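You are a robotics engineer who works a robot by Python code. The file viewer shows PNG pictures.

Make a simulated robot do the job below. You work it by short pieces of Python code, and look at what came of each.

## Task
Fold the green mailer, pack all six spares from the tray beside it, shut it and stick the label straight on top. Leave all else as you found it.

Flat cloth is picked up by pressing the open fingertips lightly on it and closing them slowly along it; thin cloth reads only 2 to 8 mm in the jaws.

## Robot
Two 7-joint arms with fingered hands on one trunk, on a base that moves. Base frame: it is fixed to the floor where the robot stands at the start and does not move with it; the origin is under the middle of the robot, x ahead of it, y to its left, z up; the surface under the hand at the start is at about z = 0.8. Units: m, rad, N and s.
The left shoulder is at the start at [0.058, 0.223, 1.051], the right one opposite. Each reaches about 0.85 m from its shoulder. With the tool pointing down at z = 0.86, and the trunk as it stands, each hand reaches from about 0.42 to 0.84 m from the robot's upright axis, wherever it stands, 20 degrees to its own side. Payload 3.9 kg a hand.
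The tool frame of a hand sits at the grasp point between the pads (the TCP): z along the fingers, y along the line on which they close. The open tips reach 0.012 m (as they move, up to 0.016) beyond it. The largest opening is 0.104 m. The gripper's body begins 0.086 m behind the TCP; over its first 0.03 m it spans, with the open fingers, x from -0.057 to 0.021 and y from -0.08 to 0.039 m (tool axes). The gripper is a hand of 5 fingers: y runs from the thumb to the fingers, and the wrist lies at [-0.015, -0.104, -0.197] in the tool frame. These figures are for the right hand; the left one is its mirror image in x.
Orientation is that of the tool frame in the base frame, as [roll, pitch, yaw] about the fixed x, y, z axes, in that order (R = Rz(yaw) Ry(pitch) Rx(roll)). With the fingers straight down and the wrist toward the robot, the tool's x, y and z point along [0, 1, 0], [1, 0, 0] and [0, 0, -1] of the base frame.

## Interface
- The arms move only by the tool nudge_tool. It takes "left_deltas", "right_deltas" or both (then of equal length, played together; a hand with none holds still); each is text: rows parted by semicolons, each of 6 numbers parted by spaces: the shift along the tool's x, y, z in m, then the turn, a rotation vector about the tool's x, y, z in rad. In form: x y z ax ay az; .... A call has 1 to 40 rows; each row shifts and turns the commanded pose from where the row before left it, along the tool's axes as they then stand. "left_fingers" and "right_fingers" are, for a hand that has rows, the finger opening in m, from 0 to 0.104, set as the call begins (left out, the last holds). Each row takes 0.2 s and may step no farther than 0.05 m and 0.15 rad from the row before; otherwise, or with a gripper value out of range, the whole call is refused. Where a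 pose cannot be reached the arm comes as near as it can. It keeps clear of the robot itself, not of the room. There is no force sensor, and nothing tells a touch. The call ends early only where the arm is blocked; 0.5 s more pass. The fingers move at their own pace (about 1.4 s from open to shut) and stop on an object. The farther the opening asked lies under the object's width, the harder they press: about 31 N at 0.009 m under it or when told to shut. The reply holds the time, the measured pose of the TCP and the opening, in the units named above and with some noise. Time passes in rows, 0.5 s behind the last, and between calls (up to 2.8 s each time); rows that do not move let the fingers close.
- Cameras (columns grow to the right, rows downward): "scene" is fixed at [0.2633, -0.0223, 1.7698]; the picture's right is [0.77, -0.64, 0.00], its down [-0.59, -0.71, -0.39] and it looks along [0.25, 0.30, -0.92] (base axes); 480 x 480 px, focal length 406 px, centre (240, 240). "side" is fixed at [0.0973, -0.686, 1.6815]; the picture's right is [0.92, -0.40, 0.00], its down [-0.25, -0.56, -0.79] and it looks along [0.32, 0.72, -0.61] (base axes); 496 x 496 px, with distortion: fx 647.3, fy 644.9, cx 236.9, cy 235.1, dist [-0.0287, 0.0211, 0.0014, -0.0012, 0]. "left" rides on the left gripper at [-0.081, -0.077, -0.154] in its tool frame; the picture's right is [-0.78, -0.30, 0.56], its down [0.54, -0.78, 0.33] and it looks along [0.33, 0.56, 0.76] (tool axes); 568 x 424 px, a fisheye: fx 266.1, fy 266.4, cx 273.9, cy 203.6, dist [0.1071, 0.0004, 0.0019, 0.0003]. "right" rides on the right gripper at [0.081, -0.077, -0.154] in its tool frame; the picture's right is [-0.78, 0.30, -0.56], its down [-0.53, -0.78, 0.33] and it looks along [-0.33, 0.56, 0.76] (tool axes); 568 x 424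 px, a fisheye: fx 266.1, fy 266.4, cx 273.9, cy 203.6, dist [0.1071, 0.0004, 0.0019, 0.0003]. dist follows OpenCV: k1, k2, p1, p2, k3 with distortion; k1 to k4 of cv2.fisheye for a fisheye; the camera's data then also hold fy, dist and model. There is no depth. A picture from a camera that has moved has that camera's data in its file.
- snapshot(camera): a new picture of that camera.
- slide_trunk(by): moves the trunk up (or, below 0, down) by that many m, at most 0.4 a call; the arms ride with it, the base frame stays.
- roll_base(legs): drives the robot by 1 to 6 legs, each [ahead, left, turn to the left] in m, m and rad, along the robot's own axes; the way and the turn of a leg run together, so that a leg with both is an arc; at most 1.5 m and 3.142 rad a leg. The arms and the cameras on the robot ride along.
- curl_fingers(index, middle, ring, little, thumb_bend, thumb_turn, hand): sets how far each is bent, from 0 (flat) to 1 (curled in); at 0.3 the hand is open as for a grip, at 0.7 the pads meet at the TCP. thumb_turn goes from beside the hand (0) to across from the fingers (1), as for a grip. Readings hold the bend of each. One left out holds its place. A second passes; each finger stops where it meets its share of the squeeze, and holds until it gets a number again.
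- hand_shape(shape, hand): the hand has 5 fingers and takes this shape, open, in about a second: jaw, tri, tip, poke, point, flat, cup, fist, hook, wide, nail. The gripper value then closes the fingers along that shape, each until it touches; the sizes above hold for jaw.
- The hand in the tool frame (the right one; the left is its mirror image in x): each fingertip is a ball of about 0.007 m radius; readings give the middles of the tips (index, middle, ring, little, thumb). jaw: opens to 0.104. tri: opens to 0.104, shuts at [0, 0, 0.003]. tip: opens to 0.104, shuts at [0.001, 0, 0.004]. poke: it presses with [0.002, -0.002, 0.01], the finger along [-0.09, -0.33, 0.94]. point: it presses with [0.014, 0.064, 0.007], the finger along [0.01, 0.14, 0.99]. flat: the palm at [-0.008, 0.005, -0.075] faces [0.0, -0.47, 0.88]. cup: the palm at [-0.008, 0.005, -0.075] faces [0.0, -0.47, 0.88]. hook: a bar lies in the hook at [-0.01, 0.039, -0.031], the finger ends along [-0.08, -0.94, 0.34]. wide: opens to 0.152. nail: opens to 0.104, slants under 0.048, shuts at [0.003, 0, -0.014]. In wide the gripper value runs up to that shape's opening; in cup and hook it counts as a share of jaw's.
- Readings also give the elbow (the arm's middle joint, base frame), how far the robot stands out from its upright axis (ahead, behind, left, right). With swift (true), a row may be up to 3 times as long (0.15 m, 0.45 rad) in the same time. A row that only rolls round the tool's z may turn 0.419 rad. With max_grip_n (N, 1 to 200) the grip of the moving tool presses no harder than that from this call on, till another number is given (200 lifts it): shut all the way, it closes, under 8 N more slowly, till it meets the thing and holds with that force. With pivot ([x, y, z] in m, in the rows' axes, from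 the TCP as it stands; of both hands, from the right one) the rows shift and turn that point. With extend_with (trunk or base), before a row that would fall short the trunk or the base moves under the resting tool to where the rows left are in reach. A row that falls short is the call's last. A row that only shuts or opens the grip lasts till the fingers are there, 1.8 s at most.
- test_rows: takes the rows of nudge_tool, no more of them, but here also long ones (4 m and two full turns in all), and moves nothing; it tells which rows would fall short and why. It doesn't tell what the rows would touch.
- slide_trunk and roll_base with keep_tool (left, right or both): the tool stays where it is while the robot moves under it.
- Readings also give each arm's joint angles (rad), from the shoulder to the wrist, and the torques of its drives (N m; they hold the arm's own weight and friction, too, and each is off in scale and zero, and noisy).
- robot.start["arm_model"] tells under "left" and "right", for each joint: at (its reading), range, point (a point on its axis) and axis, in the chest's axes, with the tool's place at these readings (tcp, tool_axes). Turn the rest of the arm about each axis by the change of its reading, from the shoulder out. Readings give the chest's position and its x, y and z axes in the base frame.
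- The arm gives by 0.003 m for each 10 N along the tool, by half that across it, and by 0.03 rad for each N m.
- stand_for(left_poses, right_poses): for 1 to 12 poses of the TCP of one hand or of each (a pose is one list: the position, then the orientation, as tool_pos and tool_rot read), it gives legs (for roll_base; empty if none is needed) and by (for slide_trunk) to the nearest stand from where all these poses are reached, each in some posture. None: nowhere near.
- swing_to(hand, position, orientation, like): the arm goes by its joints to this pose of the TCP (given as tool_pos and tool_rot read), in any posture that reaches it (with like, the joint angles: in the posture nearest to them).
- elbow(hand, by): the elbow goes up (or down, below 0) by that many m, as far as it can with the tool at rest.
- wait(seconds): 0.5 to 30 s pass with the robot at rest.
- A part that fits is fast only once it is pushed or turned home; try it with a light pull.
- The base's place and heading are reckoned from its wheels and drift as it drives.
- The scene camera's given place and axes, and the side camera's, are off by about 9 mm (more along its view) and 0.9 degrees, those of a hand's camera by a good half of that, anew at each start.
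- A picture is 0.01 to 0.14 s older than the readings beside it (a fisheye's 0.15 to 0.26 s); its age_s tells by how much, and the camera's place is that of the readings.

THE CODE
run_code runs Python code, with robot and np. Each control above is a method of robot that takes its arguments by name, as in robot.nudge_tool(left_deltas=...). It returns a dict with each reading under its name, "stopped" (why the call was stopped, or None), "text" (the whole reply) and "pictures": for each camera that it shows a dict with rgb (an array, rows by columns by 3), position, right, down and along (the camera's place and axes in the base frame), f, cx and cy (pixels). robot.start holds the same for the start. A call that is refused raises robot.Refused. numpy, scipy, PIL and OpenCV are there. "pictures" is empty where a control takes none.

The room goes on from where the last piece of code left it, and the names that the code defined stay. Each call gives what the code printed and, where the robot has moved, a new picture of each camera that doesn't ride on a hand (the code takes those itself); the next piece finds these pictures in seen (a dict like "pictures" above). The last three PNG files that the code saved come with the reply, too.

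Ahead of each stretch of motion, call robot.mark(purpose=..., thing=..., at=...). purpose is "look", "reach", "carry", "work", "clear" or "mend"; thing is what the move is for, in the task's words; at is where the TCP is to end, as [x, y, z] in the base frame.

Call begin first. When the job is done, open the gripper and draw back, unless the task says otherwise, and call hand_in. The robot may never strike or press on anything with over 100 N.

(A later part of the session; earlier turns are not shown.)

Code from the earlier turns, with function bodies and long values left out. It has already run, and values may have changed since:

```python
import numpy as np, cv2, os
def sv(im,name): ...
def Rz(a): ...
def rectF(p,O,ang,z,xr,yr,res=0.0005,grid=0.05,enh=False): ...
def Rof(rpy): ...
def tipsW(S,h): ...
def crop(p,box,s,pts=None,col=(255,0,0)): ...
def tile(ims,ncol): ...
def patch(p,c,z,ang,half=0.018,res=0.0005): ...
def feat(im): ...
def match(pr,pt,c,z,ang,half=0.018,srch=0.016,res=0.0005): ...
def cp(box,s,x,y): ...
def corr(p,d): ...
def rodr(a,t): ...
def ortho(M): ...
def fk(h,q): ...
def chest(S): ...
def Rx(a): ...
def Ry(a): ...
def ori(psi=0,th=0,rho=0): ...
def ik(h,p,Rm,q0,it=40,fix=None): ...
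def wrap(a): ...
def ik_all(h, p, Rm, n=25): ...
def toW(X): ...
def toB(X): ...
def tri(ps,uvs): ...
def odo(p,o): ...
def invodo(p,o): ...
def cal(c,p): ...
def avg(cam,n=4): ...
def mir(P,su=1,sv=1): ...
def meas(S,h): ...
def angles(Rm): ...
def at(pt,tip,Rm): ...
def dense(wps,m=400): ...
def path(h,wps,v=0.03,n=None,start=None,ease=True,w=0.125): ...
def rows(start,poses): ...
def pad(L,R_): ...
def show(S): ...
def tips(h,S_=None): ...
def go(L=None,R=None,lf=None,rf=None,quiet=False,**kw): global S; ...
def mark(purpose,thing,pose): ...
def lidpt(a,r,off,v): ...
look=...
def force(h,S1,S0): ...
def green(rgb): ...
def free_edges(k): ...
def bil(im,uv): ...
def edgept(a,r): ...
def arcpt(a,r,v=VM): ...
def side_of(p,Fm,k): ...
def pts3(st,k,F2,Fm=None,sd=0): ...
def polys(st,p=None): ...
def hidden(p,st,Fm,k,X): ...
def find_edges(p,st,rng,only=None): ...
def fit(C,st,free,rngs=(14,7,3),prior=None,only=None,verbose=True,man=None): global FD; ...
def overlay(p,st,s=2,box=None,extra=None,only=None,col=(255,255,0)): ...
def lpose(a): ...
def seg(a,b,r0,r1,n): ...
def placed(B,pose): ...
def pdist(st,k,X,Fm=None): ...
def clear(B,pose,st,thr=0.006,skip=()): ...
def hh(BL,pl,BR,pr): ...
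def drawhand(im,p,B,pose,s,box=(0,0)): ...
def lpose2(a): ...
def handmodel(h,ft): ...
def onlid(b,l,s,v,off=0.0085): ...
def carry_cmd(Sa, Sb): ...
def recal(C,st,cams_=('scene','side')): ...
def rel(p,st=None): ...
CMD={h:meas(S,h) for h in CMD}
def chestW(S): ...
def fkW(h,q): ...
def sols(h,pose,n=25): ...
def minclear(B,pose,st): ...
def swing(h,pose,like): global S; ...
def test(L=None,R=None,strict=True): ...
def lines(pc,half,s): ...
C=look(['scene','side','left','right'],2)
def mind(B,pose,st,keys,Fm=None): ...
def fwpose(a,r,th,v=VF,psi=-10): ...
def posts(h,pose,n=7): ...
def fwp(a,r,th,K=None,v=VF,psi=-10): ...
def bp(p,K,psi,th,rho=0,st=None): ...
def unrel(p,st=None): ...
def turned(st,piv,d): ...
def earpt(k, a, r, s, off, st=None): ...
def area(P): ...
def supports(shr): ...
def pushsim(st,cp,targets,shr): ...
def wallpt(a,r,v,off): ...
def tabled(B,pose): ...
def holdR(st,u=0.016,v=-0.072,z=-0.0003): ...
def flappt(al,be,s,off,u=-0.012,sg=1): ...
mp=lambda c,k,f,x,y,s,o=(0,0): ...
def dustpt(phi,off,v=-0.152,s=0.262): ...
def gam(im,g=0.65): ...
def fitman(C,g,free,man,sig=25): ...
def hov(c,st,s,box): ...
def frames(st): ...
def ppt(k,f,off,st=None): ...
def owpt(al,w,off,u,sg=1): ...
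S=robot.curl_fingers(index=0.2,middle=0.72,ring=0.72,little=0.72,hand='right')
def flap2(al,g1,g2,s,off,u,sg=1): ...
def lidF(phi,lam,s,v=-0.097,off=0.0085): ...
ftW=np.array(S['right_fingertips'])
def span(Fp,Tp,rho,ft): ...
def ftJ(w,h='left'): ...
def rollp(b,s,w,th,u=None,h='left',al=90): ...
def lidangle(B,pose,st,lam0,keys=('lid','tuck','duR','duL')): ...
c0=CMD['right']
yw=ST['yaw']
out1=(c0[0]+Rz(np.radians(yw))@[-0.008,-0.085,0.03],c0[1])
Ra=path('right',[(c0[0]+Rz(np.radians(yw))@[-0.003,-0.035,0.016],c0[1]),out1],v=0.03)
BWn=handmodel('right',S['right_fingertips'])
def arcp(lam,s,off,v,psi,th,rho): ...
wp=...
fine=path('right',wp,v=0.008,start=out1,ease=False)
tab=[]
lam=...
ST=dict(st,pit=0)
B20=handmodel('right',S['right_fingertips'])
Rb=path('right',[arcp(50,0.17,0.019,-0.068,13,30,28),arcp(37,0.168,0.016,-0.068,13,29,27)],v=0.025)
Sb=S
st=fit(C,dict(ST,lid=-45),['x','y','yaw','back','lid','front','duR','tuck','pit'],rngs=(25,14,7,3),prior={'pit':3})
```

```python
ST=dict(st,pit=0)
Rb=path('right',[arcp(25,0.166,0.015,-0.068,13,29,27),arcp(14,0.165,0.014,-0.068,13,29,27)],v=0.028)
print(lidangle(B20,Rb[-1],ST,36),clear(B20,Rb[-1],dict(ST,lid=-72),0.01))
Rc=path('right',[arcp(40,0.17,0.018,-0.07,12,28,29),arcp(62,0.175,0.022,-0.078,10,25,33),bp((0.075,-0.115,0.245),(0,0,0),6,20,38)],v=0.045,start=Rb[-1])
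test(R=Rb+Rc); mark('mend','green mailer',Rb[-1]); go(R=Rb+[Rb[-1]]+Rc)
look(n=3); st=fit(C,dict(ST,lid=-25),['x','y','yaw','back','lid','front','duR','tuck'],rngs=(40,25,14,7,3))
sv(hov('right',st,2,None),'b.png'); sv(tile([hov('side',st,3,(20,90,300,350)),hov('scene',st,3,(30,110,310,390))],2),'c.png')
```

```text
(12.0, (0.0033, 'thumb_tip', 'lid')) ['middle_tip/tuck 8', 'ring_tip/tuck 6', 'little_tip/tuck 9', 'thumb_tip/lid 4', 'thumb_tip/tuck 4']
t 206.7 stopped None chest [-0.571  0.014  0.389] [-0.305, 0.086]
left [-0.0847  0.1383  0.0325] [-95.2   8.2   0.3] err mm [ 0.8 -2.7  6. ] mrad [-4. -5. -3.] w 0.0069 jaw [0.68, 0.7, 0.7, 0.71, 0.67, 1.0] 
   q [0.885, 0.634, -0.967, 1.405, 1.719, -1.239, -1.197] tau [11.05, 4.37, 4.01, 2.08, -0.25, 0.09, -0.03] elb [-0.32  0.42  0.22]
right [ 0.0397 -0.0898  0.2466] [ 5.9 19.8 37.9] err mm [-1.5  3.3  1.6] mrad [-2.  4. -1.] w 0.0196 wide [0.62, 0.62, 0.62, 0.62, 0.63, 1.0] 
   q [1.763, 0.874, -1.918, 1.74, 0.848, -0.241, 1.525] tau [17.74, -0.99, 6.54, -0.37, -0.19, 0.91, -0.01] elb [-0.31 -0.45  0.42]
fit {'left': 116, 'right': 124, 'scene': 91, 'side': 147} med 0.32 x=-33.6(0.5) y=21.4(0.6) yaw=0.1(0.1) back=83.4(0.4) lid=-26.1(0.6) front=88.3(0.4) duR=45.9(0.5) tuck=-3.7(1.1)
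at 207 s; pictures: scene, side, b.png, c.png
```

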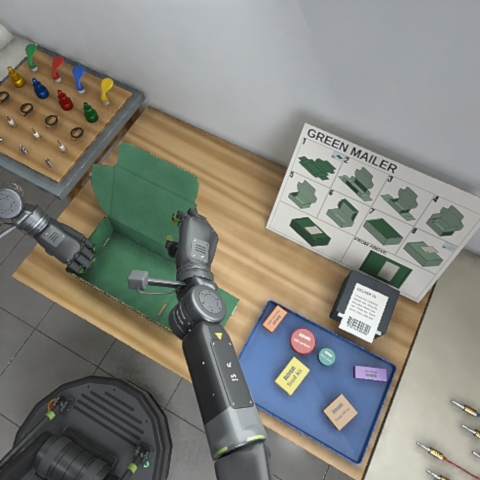

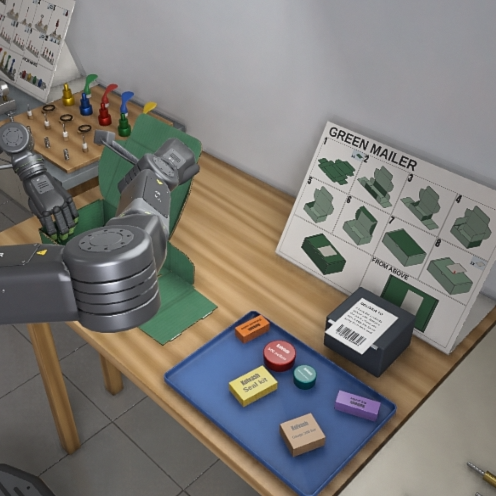

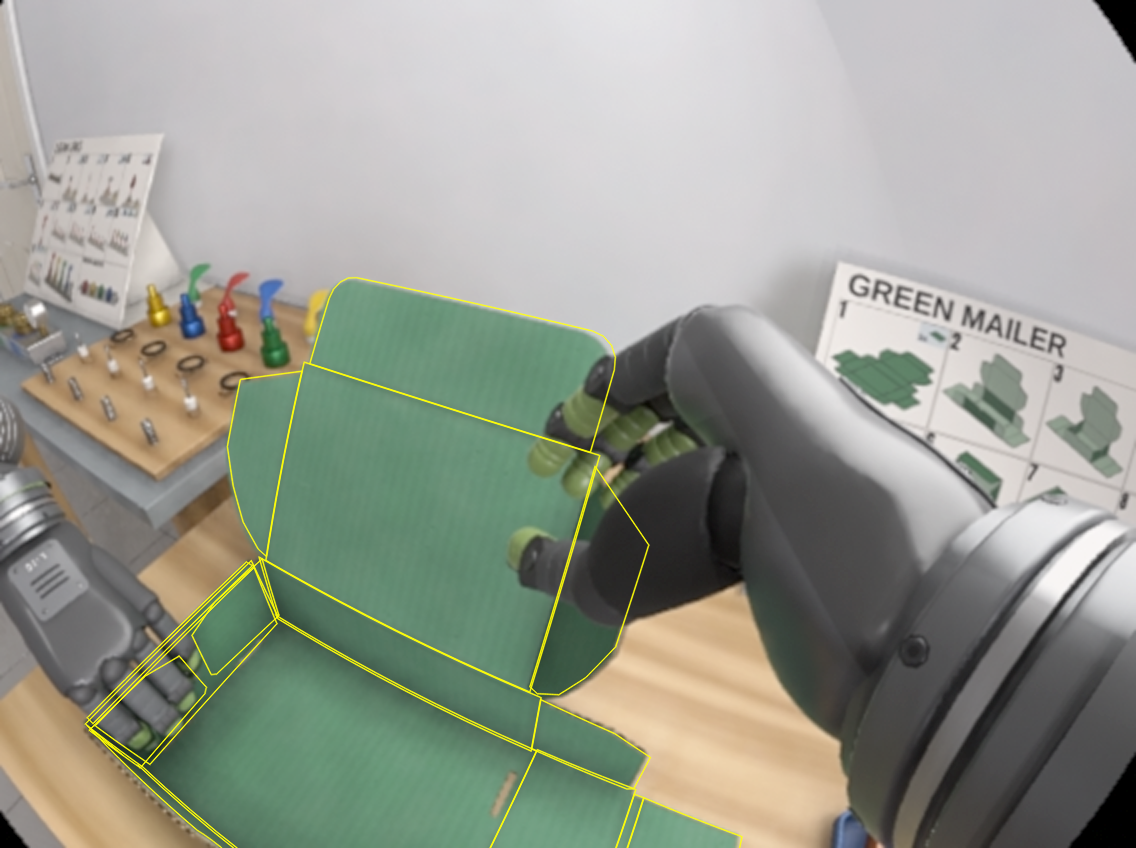

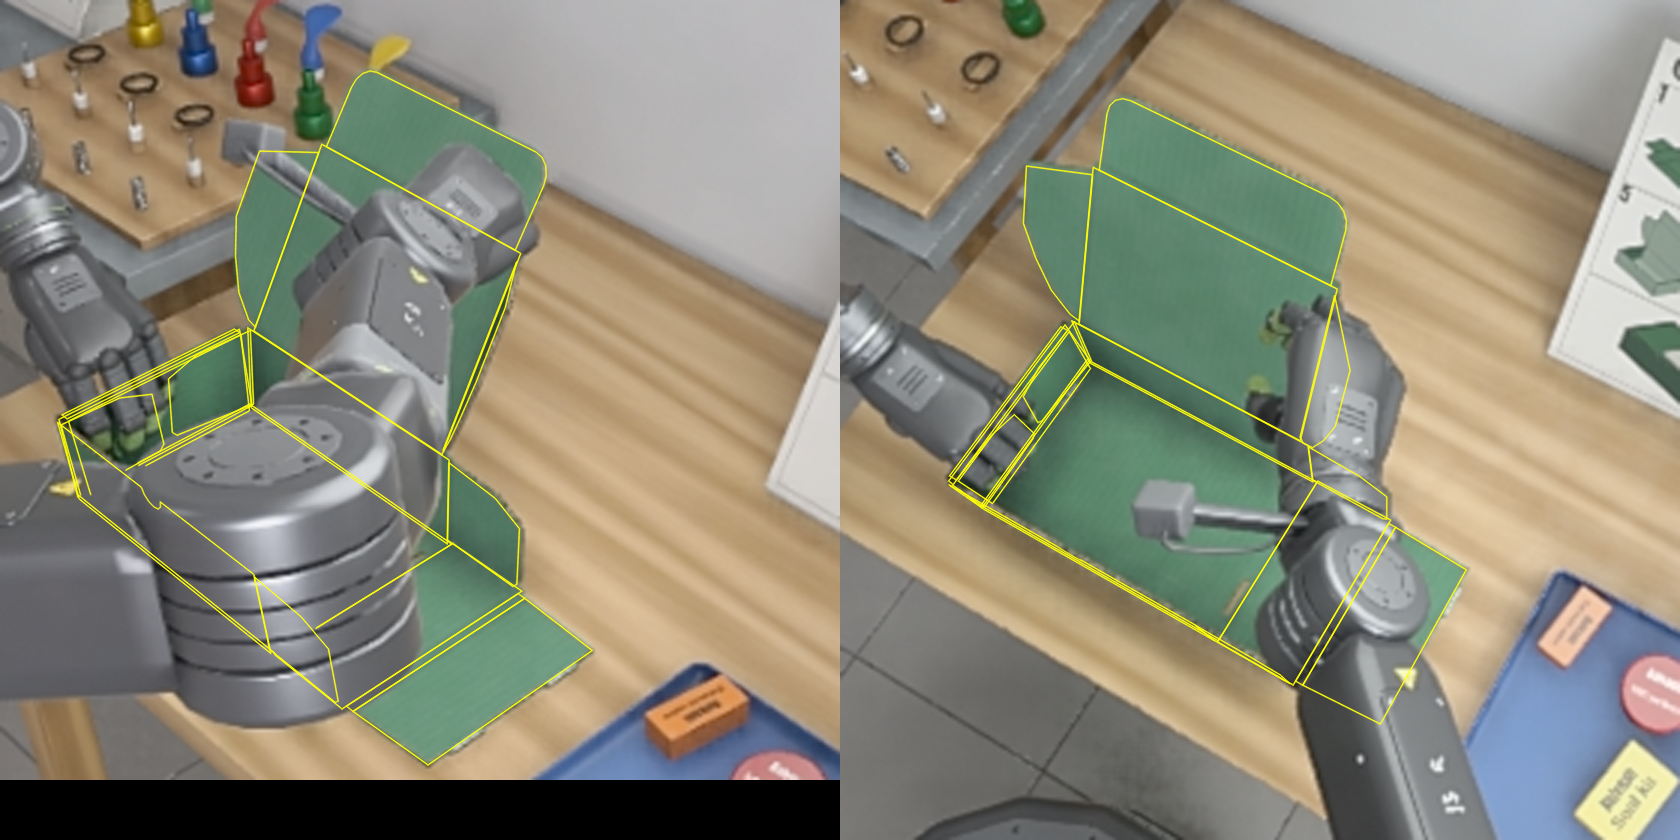

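```python
ST=dict(st,tuck=0); print(ftW.round(4))
def earang(B,pose,st,k,a0):
    a=a0
    while a<170:
        m=mind(B,pose,dict(st,**{k:a}),(k,))
        if m[0]>=-0.0005: return a,m
        a+=1
    return a,m
BW=handmodel('right',ftW); ft52=ftJ(0.052,'right'); B52=handmodel('right',ft52)
mid=lambda ft:(ft[0]+ft[4])/2
RH=38
wA=[bp((0.0,-0.185,0.175),mid(ftW),-6,12,RH),bp((-0.022,-0.212,0.085),mid(ftW),-14,5,RH),bp((-0.017,-0.192,0.055),mid(ftW),-16,2,RH),bp((0.008,-0.190,0.054),mid(ftW),-16,2,RH),bp((0.017,-0.178,0.054),mid(ftW),-8,2,RH),bp((0.015,-0.162,0.054),mid(ftW),0,2,RH)]
Ra=path('right',wA,v=0.03)
a=b=0
for p in path('right',wA,v=0.012,ease=False)[8:]:
    a,m=earang(BW,p,ST,'feR',a); b,m2=earang(BW,p,ST,'beR',b)
    print(unrel(p[0]+p[1]@ftW[0]).round(3),unrel(p[0]+p[1]@ftW[4]).round(3),a,m,b,m2,clear(BW,p,ST,0.006,skip=('feR','beR')))
a=b=55
for v in(-0.146,-0.13,-0.115,-0.10,-0.09,-0.082,-0.078):
    p=bp((0.002,v,0.042),mid(ft52),0,2,RH)
    for _ in range(1):
        a,m=earang(B52,p,ST,'feR',a); b,m2=earang(B52,p,ST,'beR',b)
    print(v,a,m,b,m2,clear(B52,p,ST,0.006,skip=('feR','beR')),unrel(p[0]+p[1]@ft52[0]).round(3),unrel(p[0]+p[1]@ft52[4]).round(3)); a+=6;b+=6
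```

```text
[[ 0.006   0.0821 -0.0149]
 [-0.0119  0.083  -0.0133]
 [-0.0281  0.0841 -0.0169]
 [-0.0459  0.0784 -0.0381]
 [ 0.0003 -0.0844 -0.0148]]
[ 0.089 -0.18   0.213] [-0.072 -0.173  0.171] 0 (0.0977, 'thumb_tip', 'feR') 0 (0.1297, 'ring_tip', 'beR') []
[ 0.084 -0.187  0.202] [-0.077 -0.177  0.162] 0 (0.0897, 'thumb_tip', 'feR') 0 (0.1219, 'ring_tip', 'beR') []
[ 0.08  -0.193  0.191] [-0.082 -0.18   0.154] 0 (0.0817, 'thumb_tip', 'feR') 0 (0.1141, 'ring_tip', 'beR') []
[ 0.076 -0.199  0.18 ] [-0.086 -0.183  0.145] 0 (0.0739, 'thumb_tip', 'feR') 0 (0.106, 'ring_tip', 'beR') []
[ 0.073 -0.205  0.168] [-0.09  -0.186  0.136] 0 (0.0663, 'thumb_tip', 'feR') 0 (0.098, 'ring_tip', 'beR') []
[ 0.069 -0.21   0.157] [-0.093 -0.188  0.126] 0 (0.0591, 'thumb_tip', 'feR') 0 (0.09, 'middle_tip', 'beR') []
[ 0.066 -0.215  0.145] [-0.096 -0.191  0.117] 0 (0.0523, 'thumb_tip', 'feR') 0 (0.0819, 'middle_tip', 'beR') []
[ 0.063 -0.22   0.133] [-0.099 -0.193  0.107] 0 (0.0454, 'thumb_tip', 'feR') 0 (0.0746, 'middle_tip', 'beR') []
[ 0.061 -0.224  0.12 ] [-0.101 -0.194  0.097] 0 (0.0384, 'thumb_tip', 'feR') 0 (0.0682, 'middle_tip', 'beR') []
[ 0.06  -0.228  0.107] [-0.102 -0.195  0.086] 0 (0.0314, 'thumb_tip', 'feR') 0 (0.0621, 'index_tip', 'beR') []
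[ 0.059 -0.23   0.094] [-0.103 -0.194  0.076] 0 (0.0242, 'thumb_tip', 'feR') 0 (0.0545, 'index_tip', 'beR') []
[ 0.059 -0.227  0.082] [-0.102 -0.189  0.066] 0 (0.0174, 'thumb_tip', 'feR') 0 (0.0449, 'index_tip', 'beR') []
[ 0.06  -0.221  0.071] [-0.101 -0.182  0.058] 0 (0.0134, 'thumb_tip', 'feR') 0 (0.0348, 'index_tip', 'beR') []
[ 0.063 -0.214  0.061] [-0.099 -0.173  0.051] 0 (0.0063, 'thumb', 'feR') 0 (0.0251, 'index_tip', 'beR') []
[ 0.073 -0.212  0.059] [-0.088 -0.17   0.05 ] 5 (0.0004, 'thumb', 'feR') 0 (0.0181, 'index_tip', 'beR') []
[ 0.085 -0.211  0.059] [-0.076 -0.17   0.049] 15 (-0.0003, 'thumb', 'feR') 0 (0.0162, 'index_tip', 'beR') []
[ 0.097 -0.199  0.059] [-0.067 -0.17   0.049] 23 (0.0001, 'thumb', 'feR') 0 (0.0099, 'index_tip', 'beR') []
[ 0.1   -0.179  0.059] [-0.066 -0.168  0.049] 26 (-0.0002, 'thumb', 'feR') 0 (0.0081, 'index_tip', 'beR') []
[ 0.098 -0.16   0.059] [-0.068 -0.164  0.049] 27 (-0.0, 'thumb', 'feR') 0 (0.0053, 'index', 'beR') []
-0.146 63 (-0.0003, 'thumb_tip', 'feR') 68 (0.0003, 'index_tip', 'beR') [] [ 0.035 -0.143  0.045] [-0.031 -0.149  0.039]
-0.13 80 (0.0001, 'thumb_tip', 'feR') 85 (-0.0005, 'index_tip', 'beR') [] [ 0.035 -0.127  0.045] [-0.031 -0.133  0.039]
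-0.115 98 (-0.0002, 'thumb_tip', 'feR') 104 (-0.0003, 'index_tip', 'beR') [] [ 0.035 -0.112  0.045] [-0.031 -0.118  0.039]
-0.1 116 (-0.0001, 'thumb_tip', 'feR') 124 (0.0001, 'index', 'beR') [] [ 0.035 -0.097  0.045] [-0.031 -0.103  0.039]
-0.09 126 (-0.0002, 'thumb_tip', 'feR') 135 (-0.0003, 'index', 'beR') [] [ 0.035 -0.087  0.045] [-0.031 -0.093  0.039]
-0.082 133 (0.0001, 'thumb_tip', 'feR') 142 (-0.0003, 'index', 'beR') [] [ 0.035 -0.079  0.045] [-0.031 -0.085  0.039]
-0.078 139 (0.0031, 'thumb_tip', 'feR') 148 (0.0023, 'index', 'beR') [] [ 0.035 -0.075  0.045] [-0.031 -0.081  0.039]
at 207 s; pictures: none, as the robot has not moved
```

```python
pc=bp((0.002,-0.146,0.042),mid(ft52),-2,2,RH); pe=bp((0.002,-0.086,0.042),mid(ft52),-6,2,RH)
print(earang(B52,pe,ST,'feR',128),earang(B52,pe,ST,'beR',128),clear(B52,pe,ST,0.006,skip=('feR','beR')))
Rb=path('right',[pc],n=6,start=Ra[-1],ease=False); Rc=path('right',[pe],v=0.014,start=pc)
test(R=Ra+Rb+Rc); print(len(Ra))
mark('reach','green mailer',Ra[-1]); go(R=Ra,rf=0.152)
look(n=3); st=fit(C,dict(ST,feR=26),['x','y','yaw','back','lid','front','feR','beR'],rngs=(14,7,3))
print(unrel(tips('right'),st).round(3))
sv(hov('right',st,2,None),'b.png'); sv(hov('left',st,2,None),'a.png'); sv(tile([hov('side',st,3,(20,90,300,350)),hov('scene',st,3,(30,110,310,390))],2),'c.png')
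```

```text
(133, (0.0004, 'thumb_tip', 'feR')) (134, (-0.0001, 'index', 'beR')) []
14
t 209.9 stopped None chest [-0.571  0.015  0.388] [-0.305, 0.086]
left [-0.0841  0.1402  0.0331] [-94.7   8.1   0.3] err mm [ 1.3 -0.7  6.6] mrad [-1. -5.  6.] w 0.0075 jaw [0.68, 0.71, 0.7, 0.71, 0.67, 1.0] 
   q [0.885, 0.639, -0.965, 1.412, 1.717, -1.237, -1.19] tau [11.24, 2.51, 4.0, 2.82, 0.1, 0.21, -0.12] elb [-0.32  0.42  0.22]
right [-0.0172 -0.1331  0.0387] [-0.1  1.9 38.2] err mm [-0.6  0.7 -1.7] mrad [ 3.  2. -4.] w 0.1521 wide [0.15, 0.16, 0.13, 0.0, 0.0, 1.0] 
   q [1.403, 0.895, -1.958, 1.66, 0.567, -0.201, 1.799] tau [17.59, 1.08, 5.9, 0.14, -0.19, 0.7, -0.02] elb [-0.31 -0.45  0.34]
fit {'left': 63, 'right': 61, 'scene': 107, 'side': 126} med 0.42 x=-26.8(0.8) y=29.1(0.5) yaw=7.3(0.1) back=78.3(0.7) lid=-19.5(0.8) front=91.2(0.6) feR=10.9(1.6) beR=19.7(1.0)
[[ 0.07  -0.176  0.056]
 [ 0.069 -0.19   0.045]
 [ 0.067 -0.205  0.038]
 [ 0.059 -0.231  0.043]
 [-0.096 -0.161  0.048]]
at 210 s; pictures: scene, side, b.png, a.png, c.png
```

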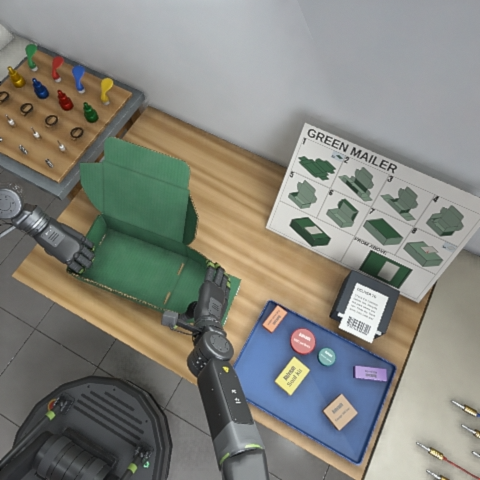

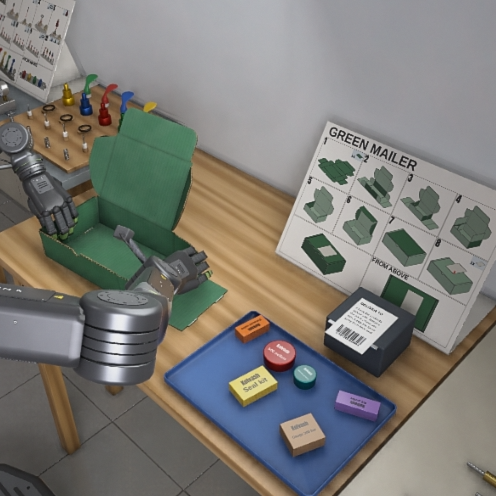

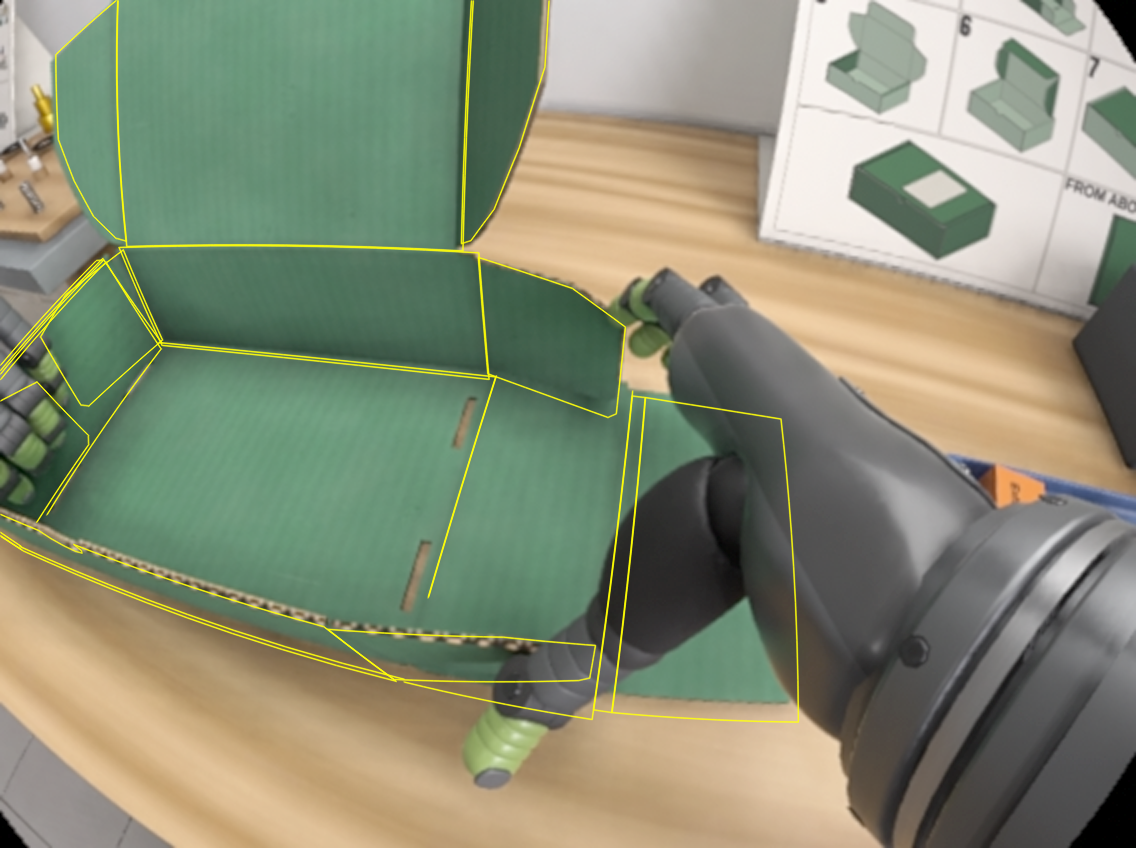

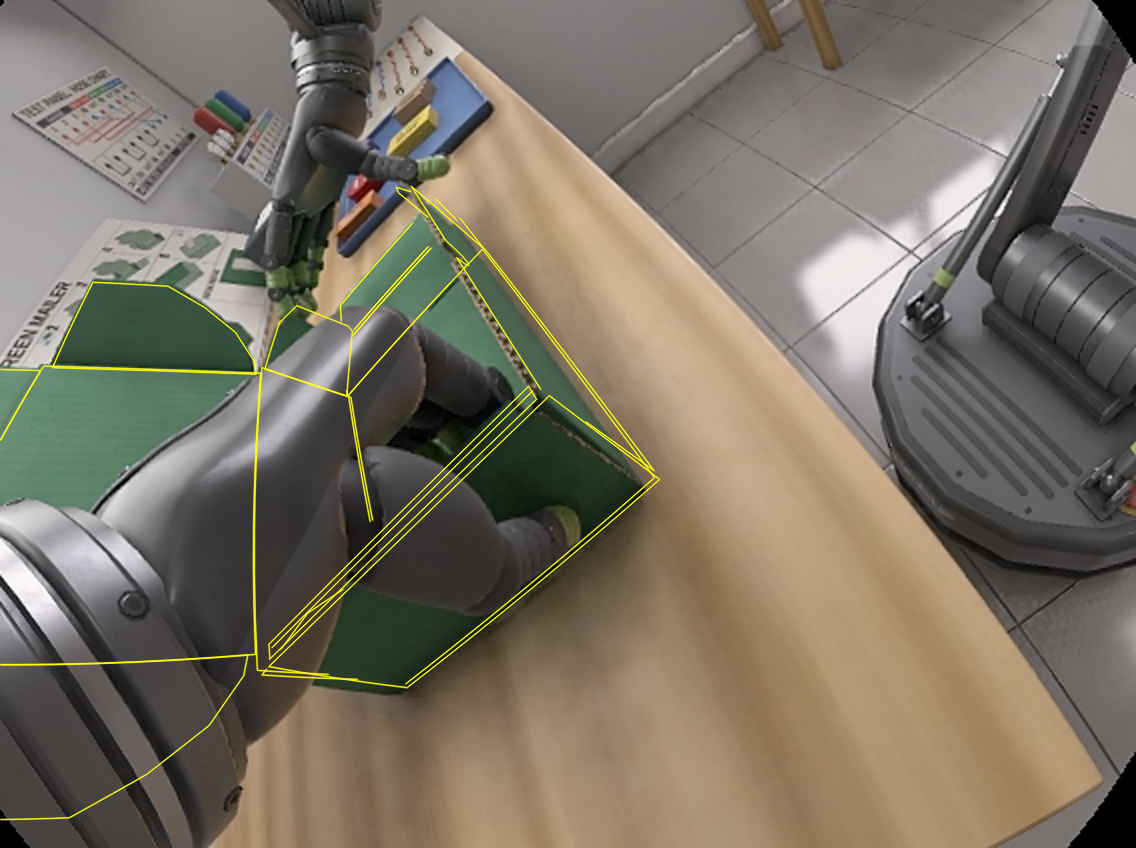

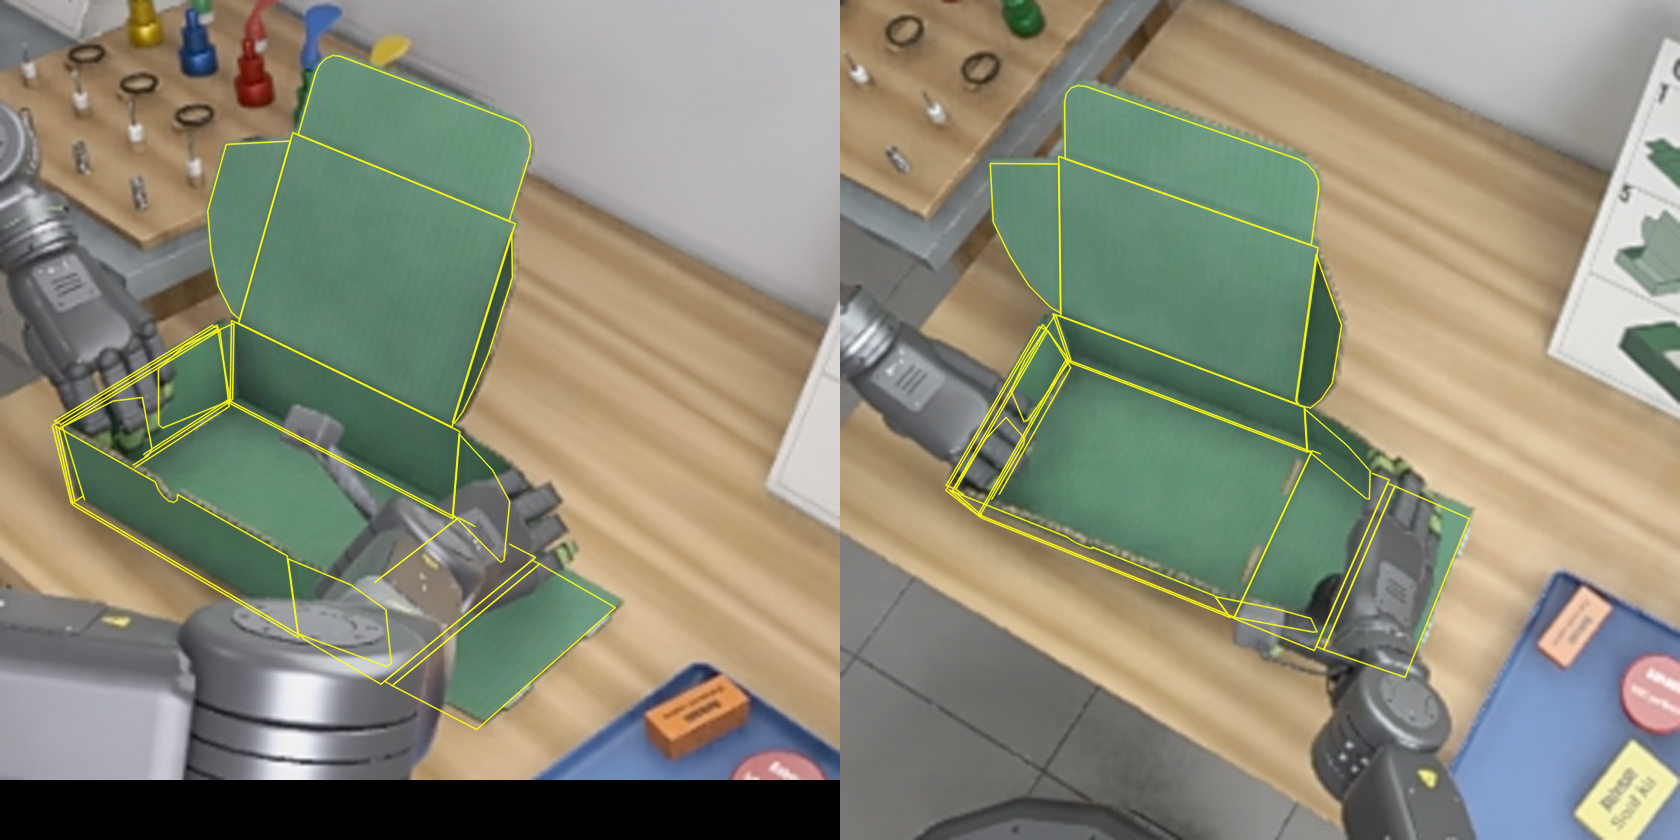

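```python
st=fit(C,dict(st,back=84,lid=-26,front=88,yaw=8,x=-0.021,y=0.028),['x','y','yaw','back','lid','front','feR','beR'],rngs=(12,7,4,3),prior={'back':3})
print(unrel(tips('right'),st).round(3),unrel(tips('left'),st).round(3))
sv(hov('right',st,2,None),'b.png'); sv(hov('left',st,2,None),'a.png'); sv(tile([hov('side',st,3,(20,90,300,350)),hov('scene',st,3,(30,110,310,390))],2),'c.png')
```

```text
fit {'left': 70, 'right': 94, 'scene': 114, 'side': 139} med 0.36 x=-20.5(0.5) y=29.8(0.5) yaw=7.5(0.1) back=83.7(0.4) lid=-25.0(0.6) front=86.3(0.3) feR=5.4(0.9) beR=19.2(1.1)
[[ 0.063 -0.176  0.056]
 [ 0.062 -0.19   0.045]
 [ 0.06  -0.205  0.038]
 [ 0.052 -0.231  0.043]
 [-0.102 -0.16   0.048]] [[-0.057  0.109  0.031]
 [-0.038  0.108  0.033]
 [-0.024  0.105  0.035]
 [-0.008  0.104  0.047]
 [-0.046  0.126  0.029]]
at 210 s; pictures: b.png, a.png, c.png
```

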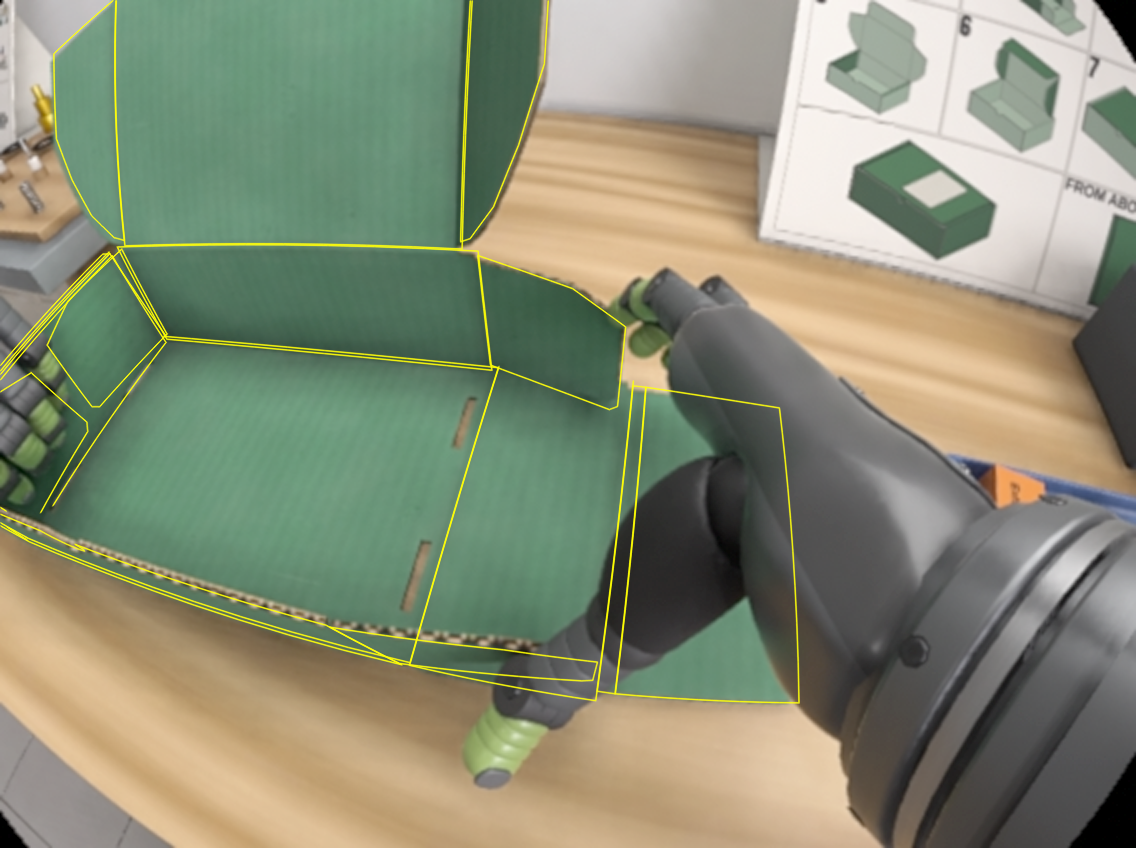

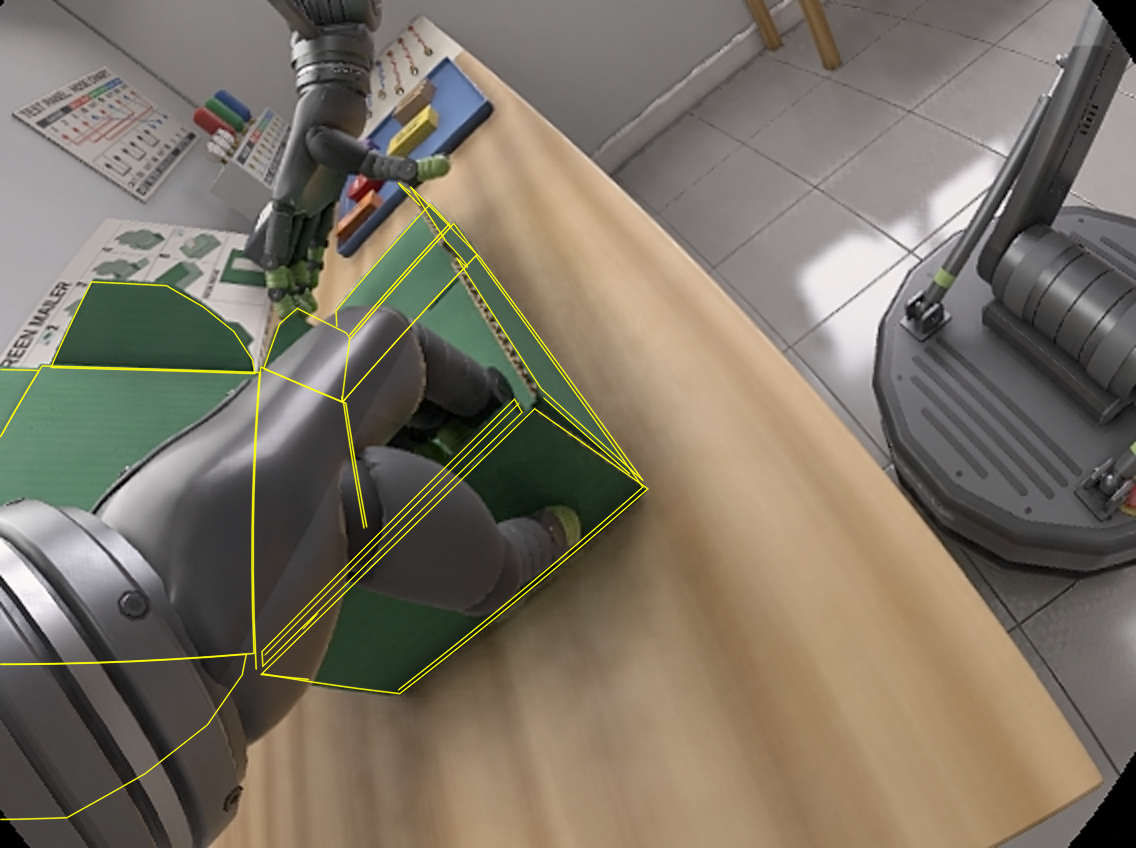

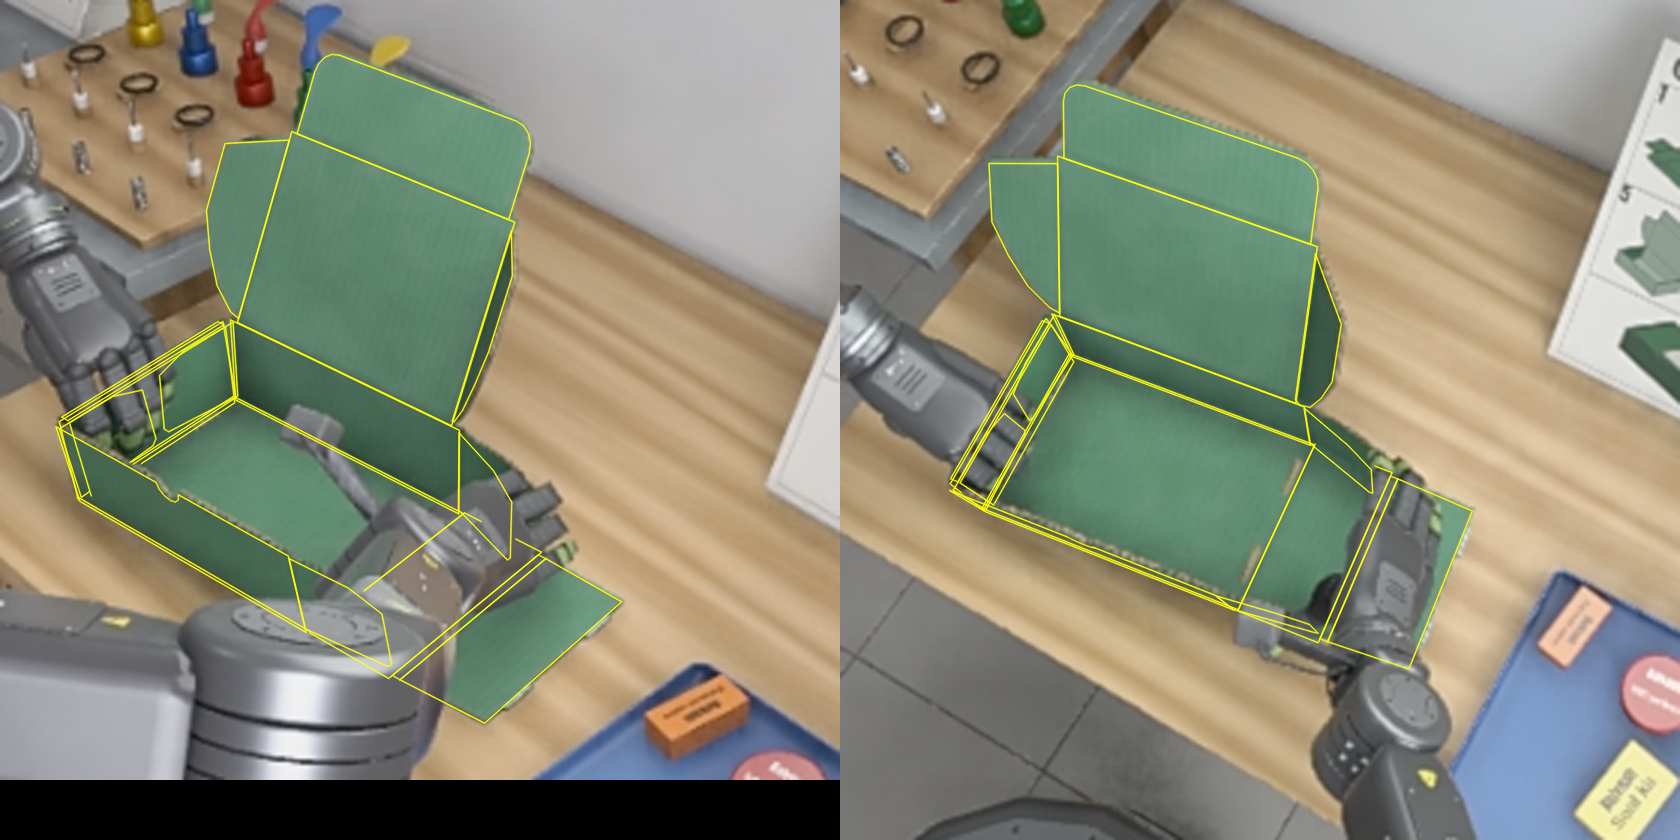

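```python
ST=dict(st)
p1=bp((-0.016,-0.156,0.051),mid(ftW),-4,3,RH); pc=bp((-0.003,-0.143,0.042),mid(ft52),-2,3,RH)
print(unrel(CMD['right'][0]).round(3),unrel(p1[0]).round(3),unrel(pc[0]).round(3))
Rb=path('right',[p1],n=1)+path('right',[pc],n=5,start=p1,ease=False)
test(R=Rb); mark('work','green mailer',Rb[-1]); go(R=Rb,rf=0.052)
look(n=3); st=fit(C,dict(ST,feR=68,beR=70),['x','y','yaw','back','lid','front','feR','beR'],rngs=(22,12,7,3),prior={'back':3,'front':3})
print(unrel(tips('right'),st).round(3))
sv(hov('right',st,2,None),'b.png'); sv(hov('left',st,2,None),'a.png'); sv(tile([hov('side',st,3,(20,90,300,350)),hov('scene',st,3,(30,110,310,390))],2),'c.png')
```

```text
[-0.018 -0.163  0.04 ] [-0.014 -0.149  0.037] [-0.003 -0.147  0.043]
t 211.7 stopped None chest [-0.571  0.015  0.388] [-0.305, 0.086]
left [-0.0841  0.1399  0.0331] [-94.8   8.1   0.3] err mm [ 1.3 -1.   6.6] mrad [-1. -5.  4.] w 0.0075 jaw [0.68, 0.71, 0.71, 0.71, 0.67, 1.0] 
   q [0.885, 0.637, -0.965, 1.412, 1.719, -1.237, -1.19] tau [11.08, 3.0, 4.37, 2.35, 0.15, 0.32, -0.21] elb [-0.32  0.42  0.22]
right [-0.0061 -0.1159  0.0427] [ 5.5  2.8 38.3] err mm [-2.2  0.5  0.2] mrad [ 4.  4. -0.] w 0.1079 wide [0.47, 0.45, 0.47, 0.48, 0.0, 1.0] 
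   q [1.515, 0.798, -2.11, 1.569, 0.648, -0.063, 1.765] tau [18.18, -0.19, 5.83, 0.22, -0.03, 0.88, 0.08] elb [-0.29 -0.43  0.36]
fit {'left': 52, 'right': 65, 'scene': 117, 'side': 146} med 0.34 x=-16.5(0.5) y=30.5(0.5) yaw=8.8(0.1) back=83.9(0.5) lid=-24.8(0.6) front=86.4(0.3) feR=70.3(2.1) beR=82.4(0.9)
[[ 0.025 -0.141  0.045]
 [ 0.028 -0.155  0.035]
 [ 0.025 -0.17   0.027]
 [ 0.022 -0.188  0.026]
 [-0.091 -0.149  0.047]]
at 213 s; pictures: scene, side, b.png, a.png, c.png
```

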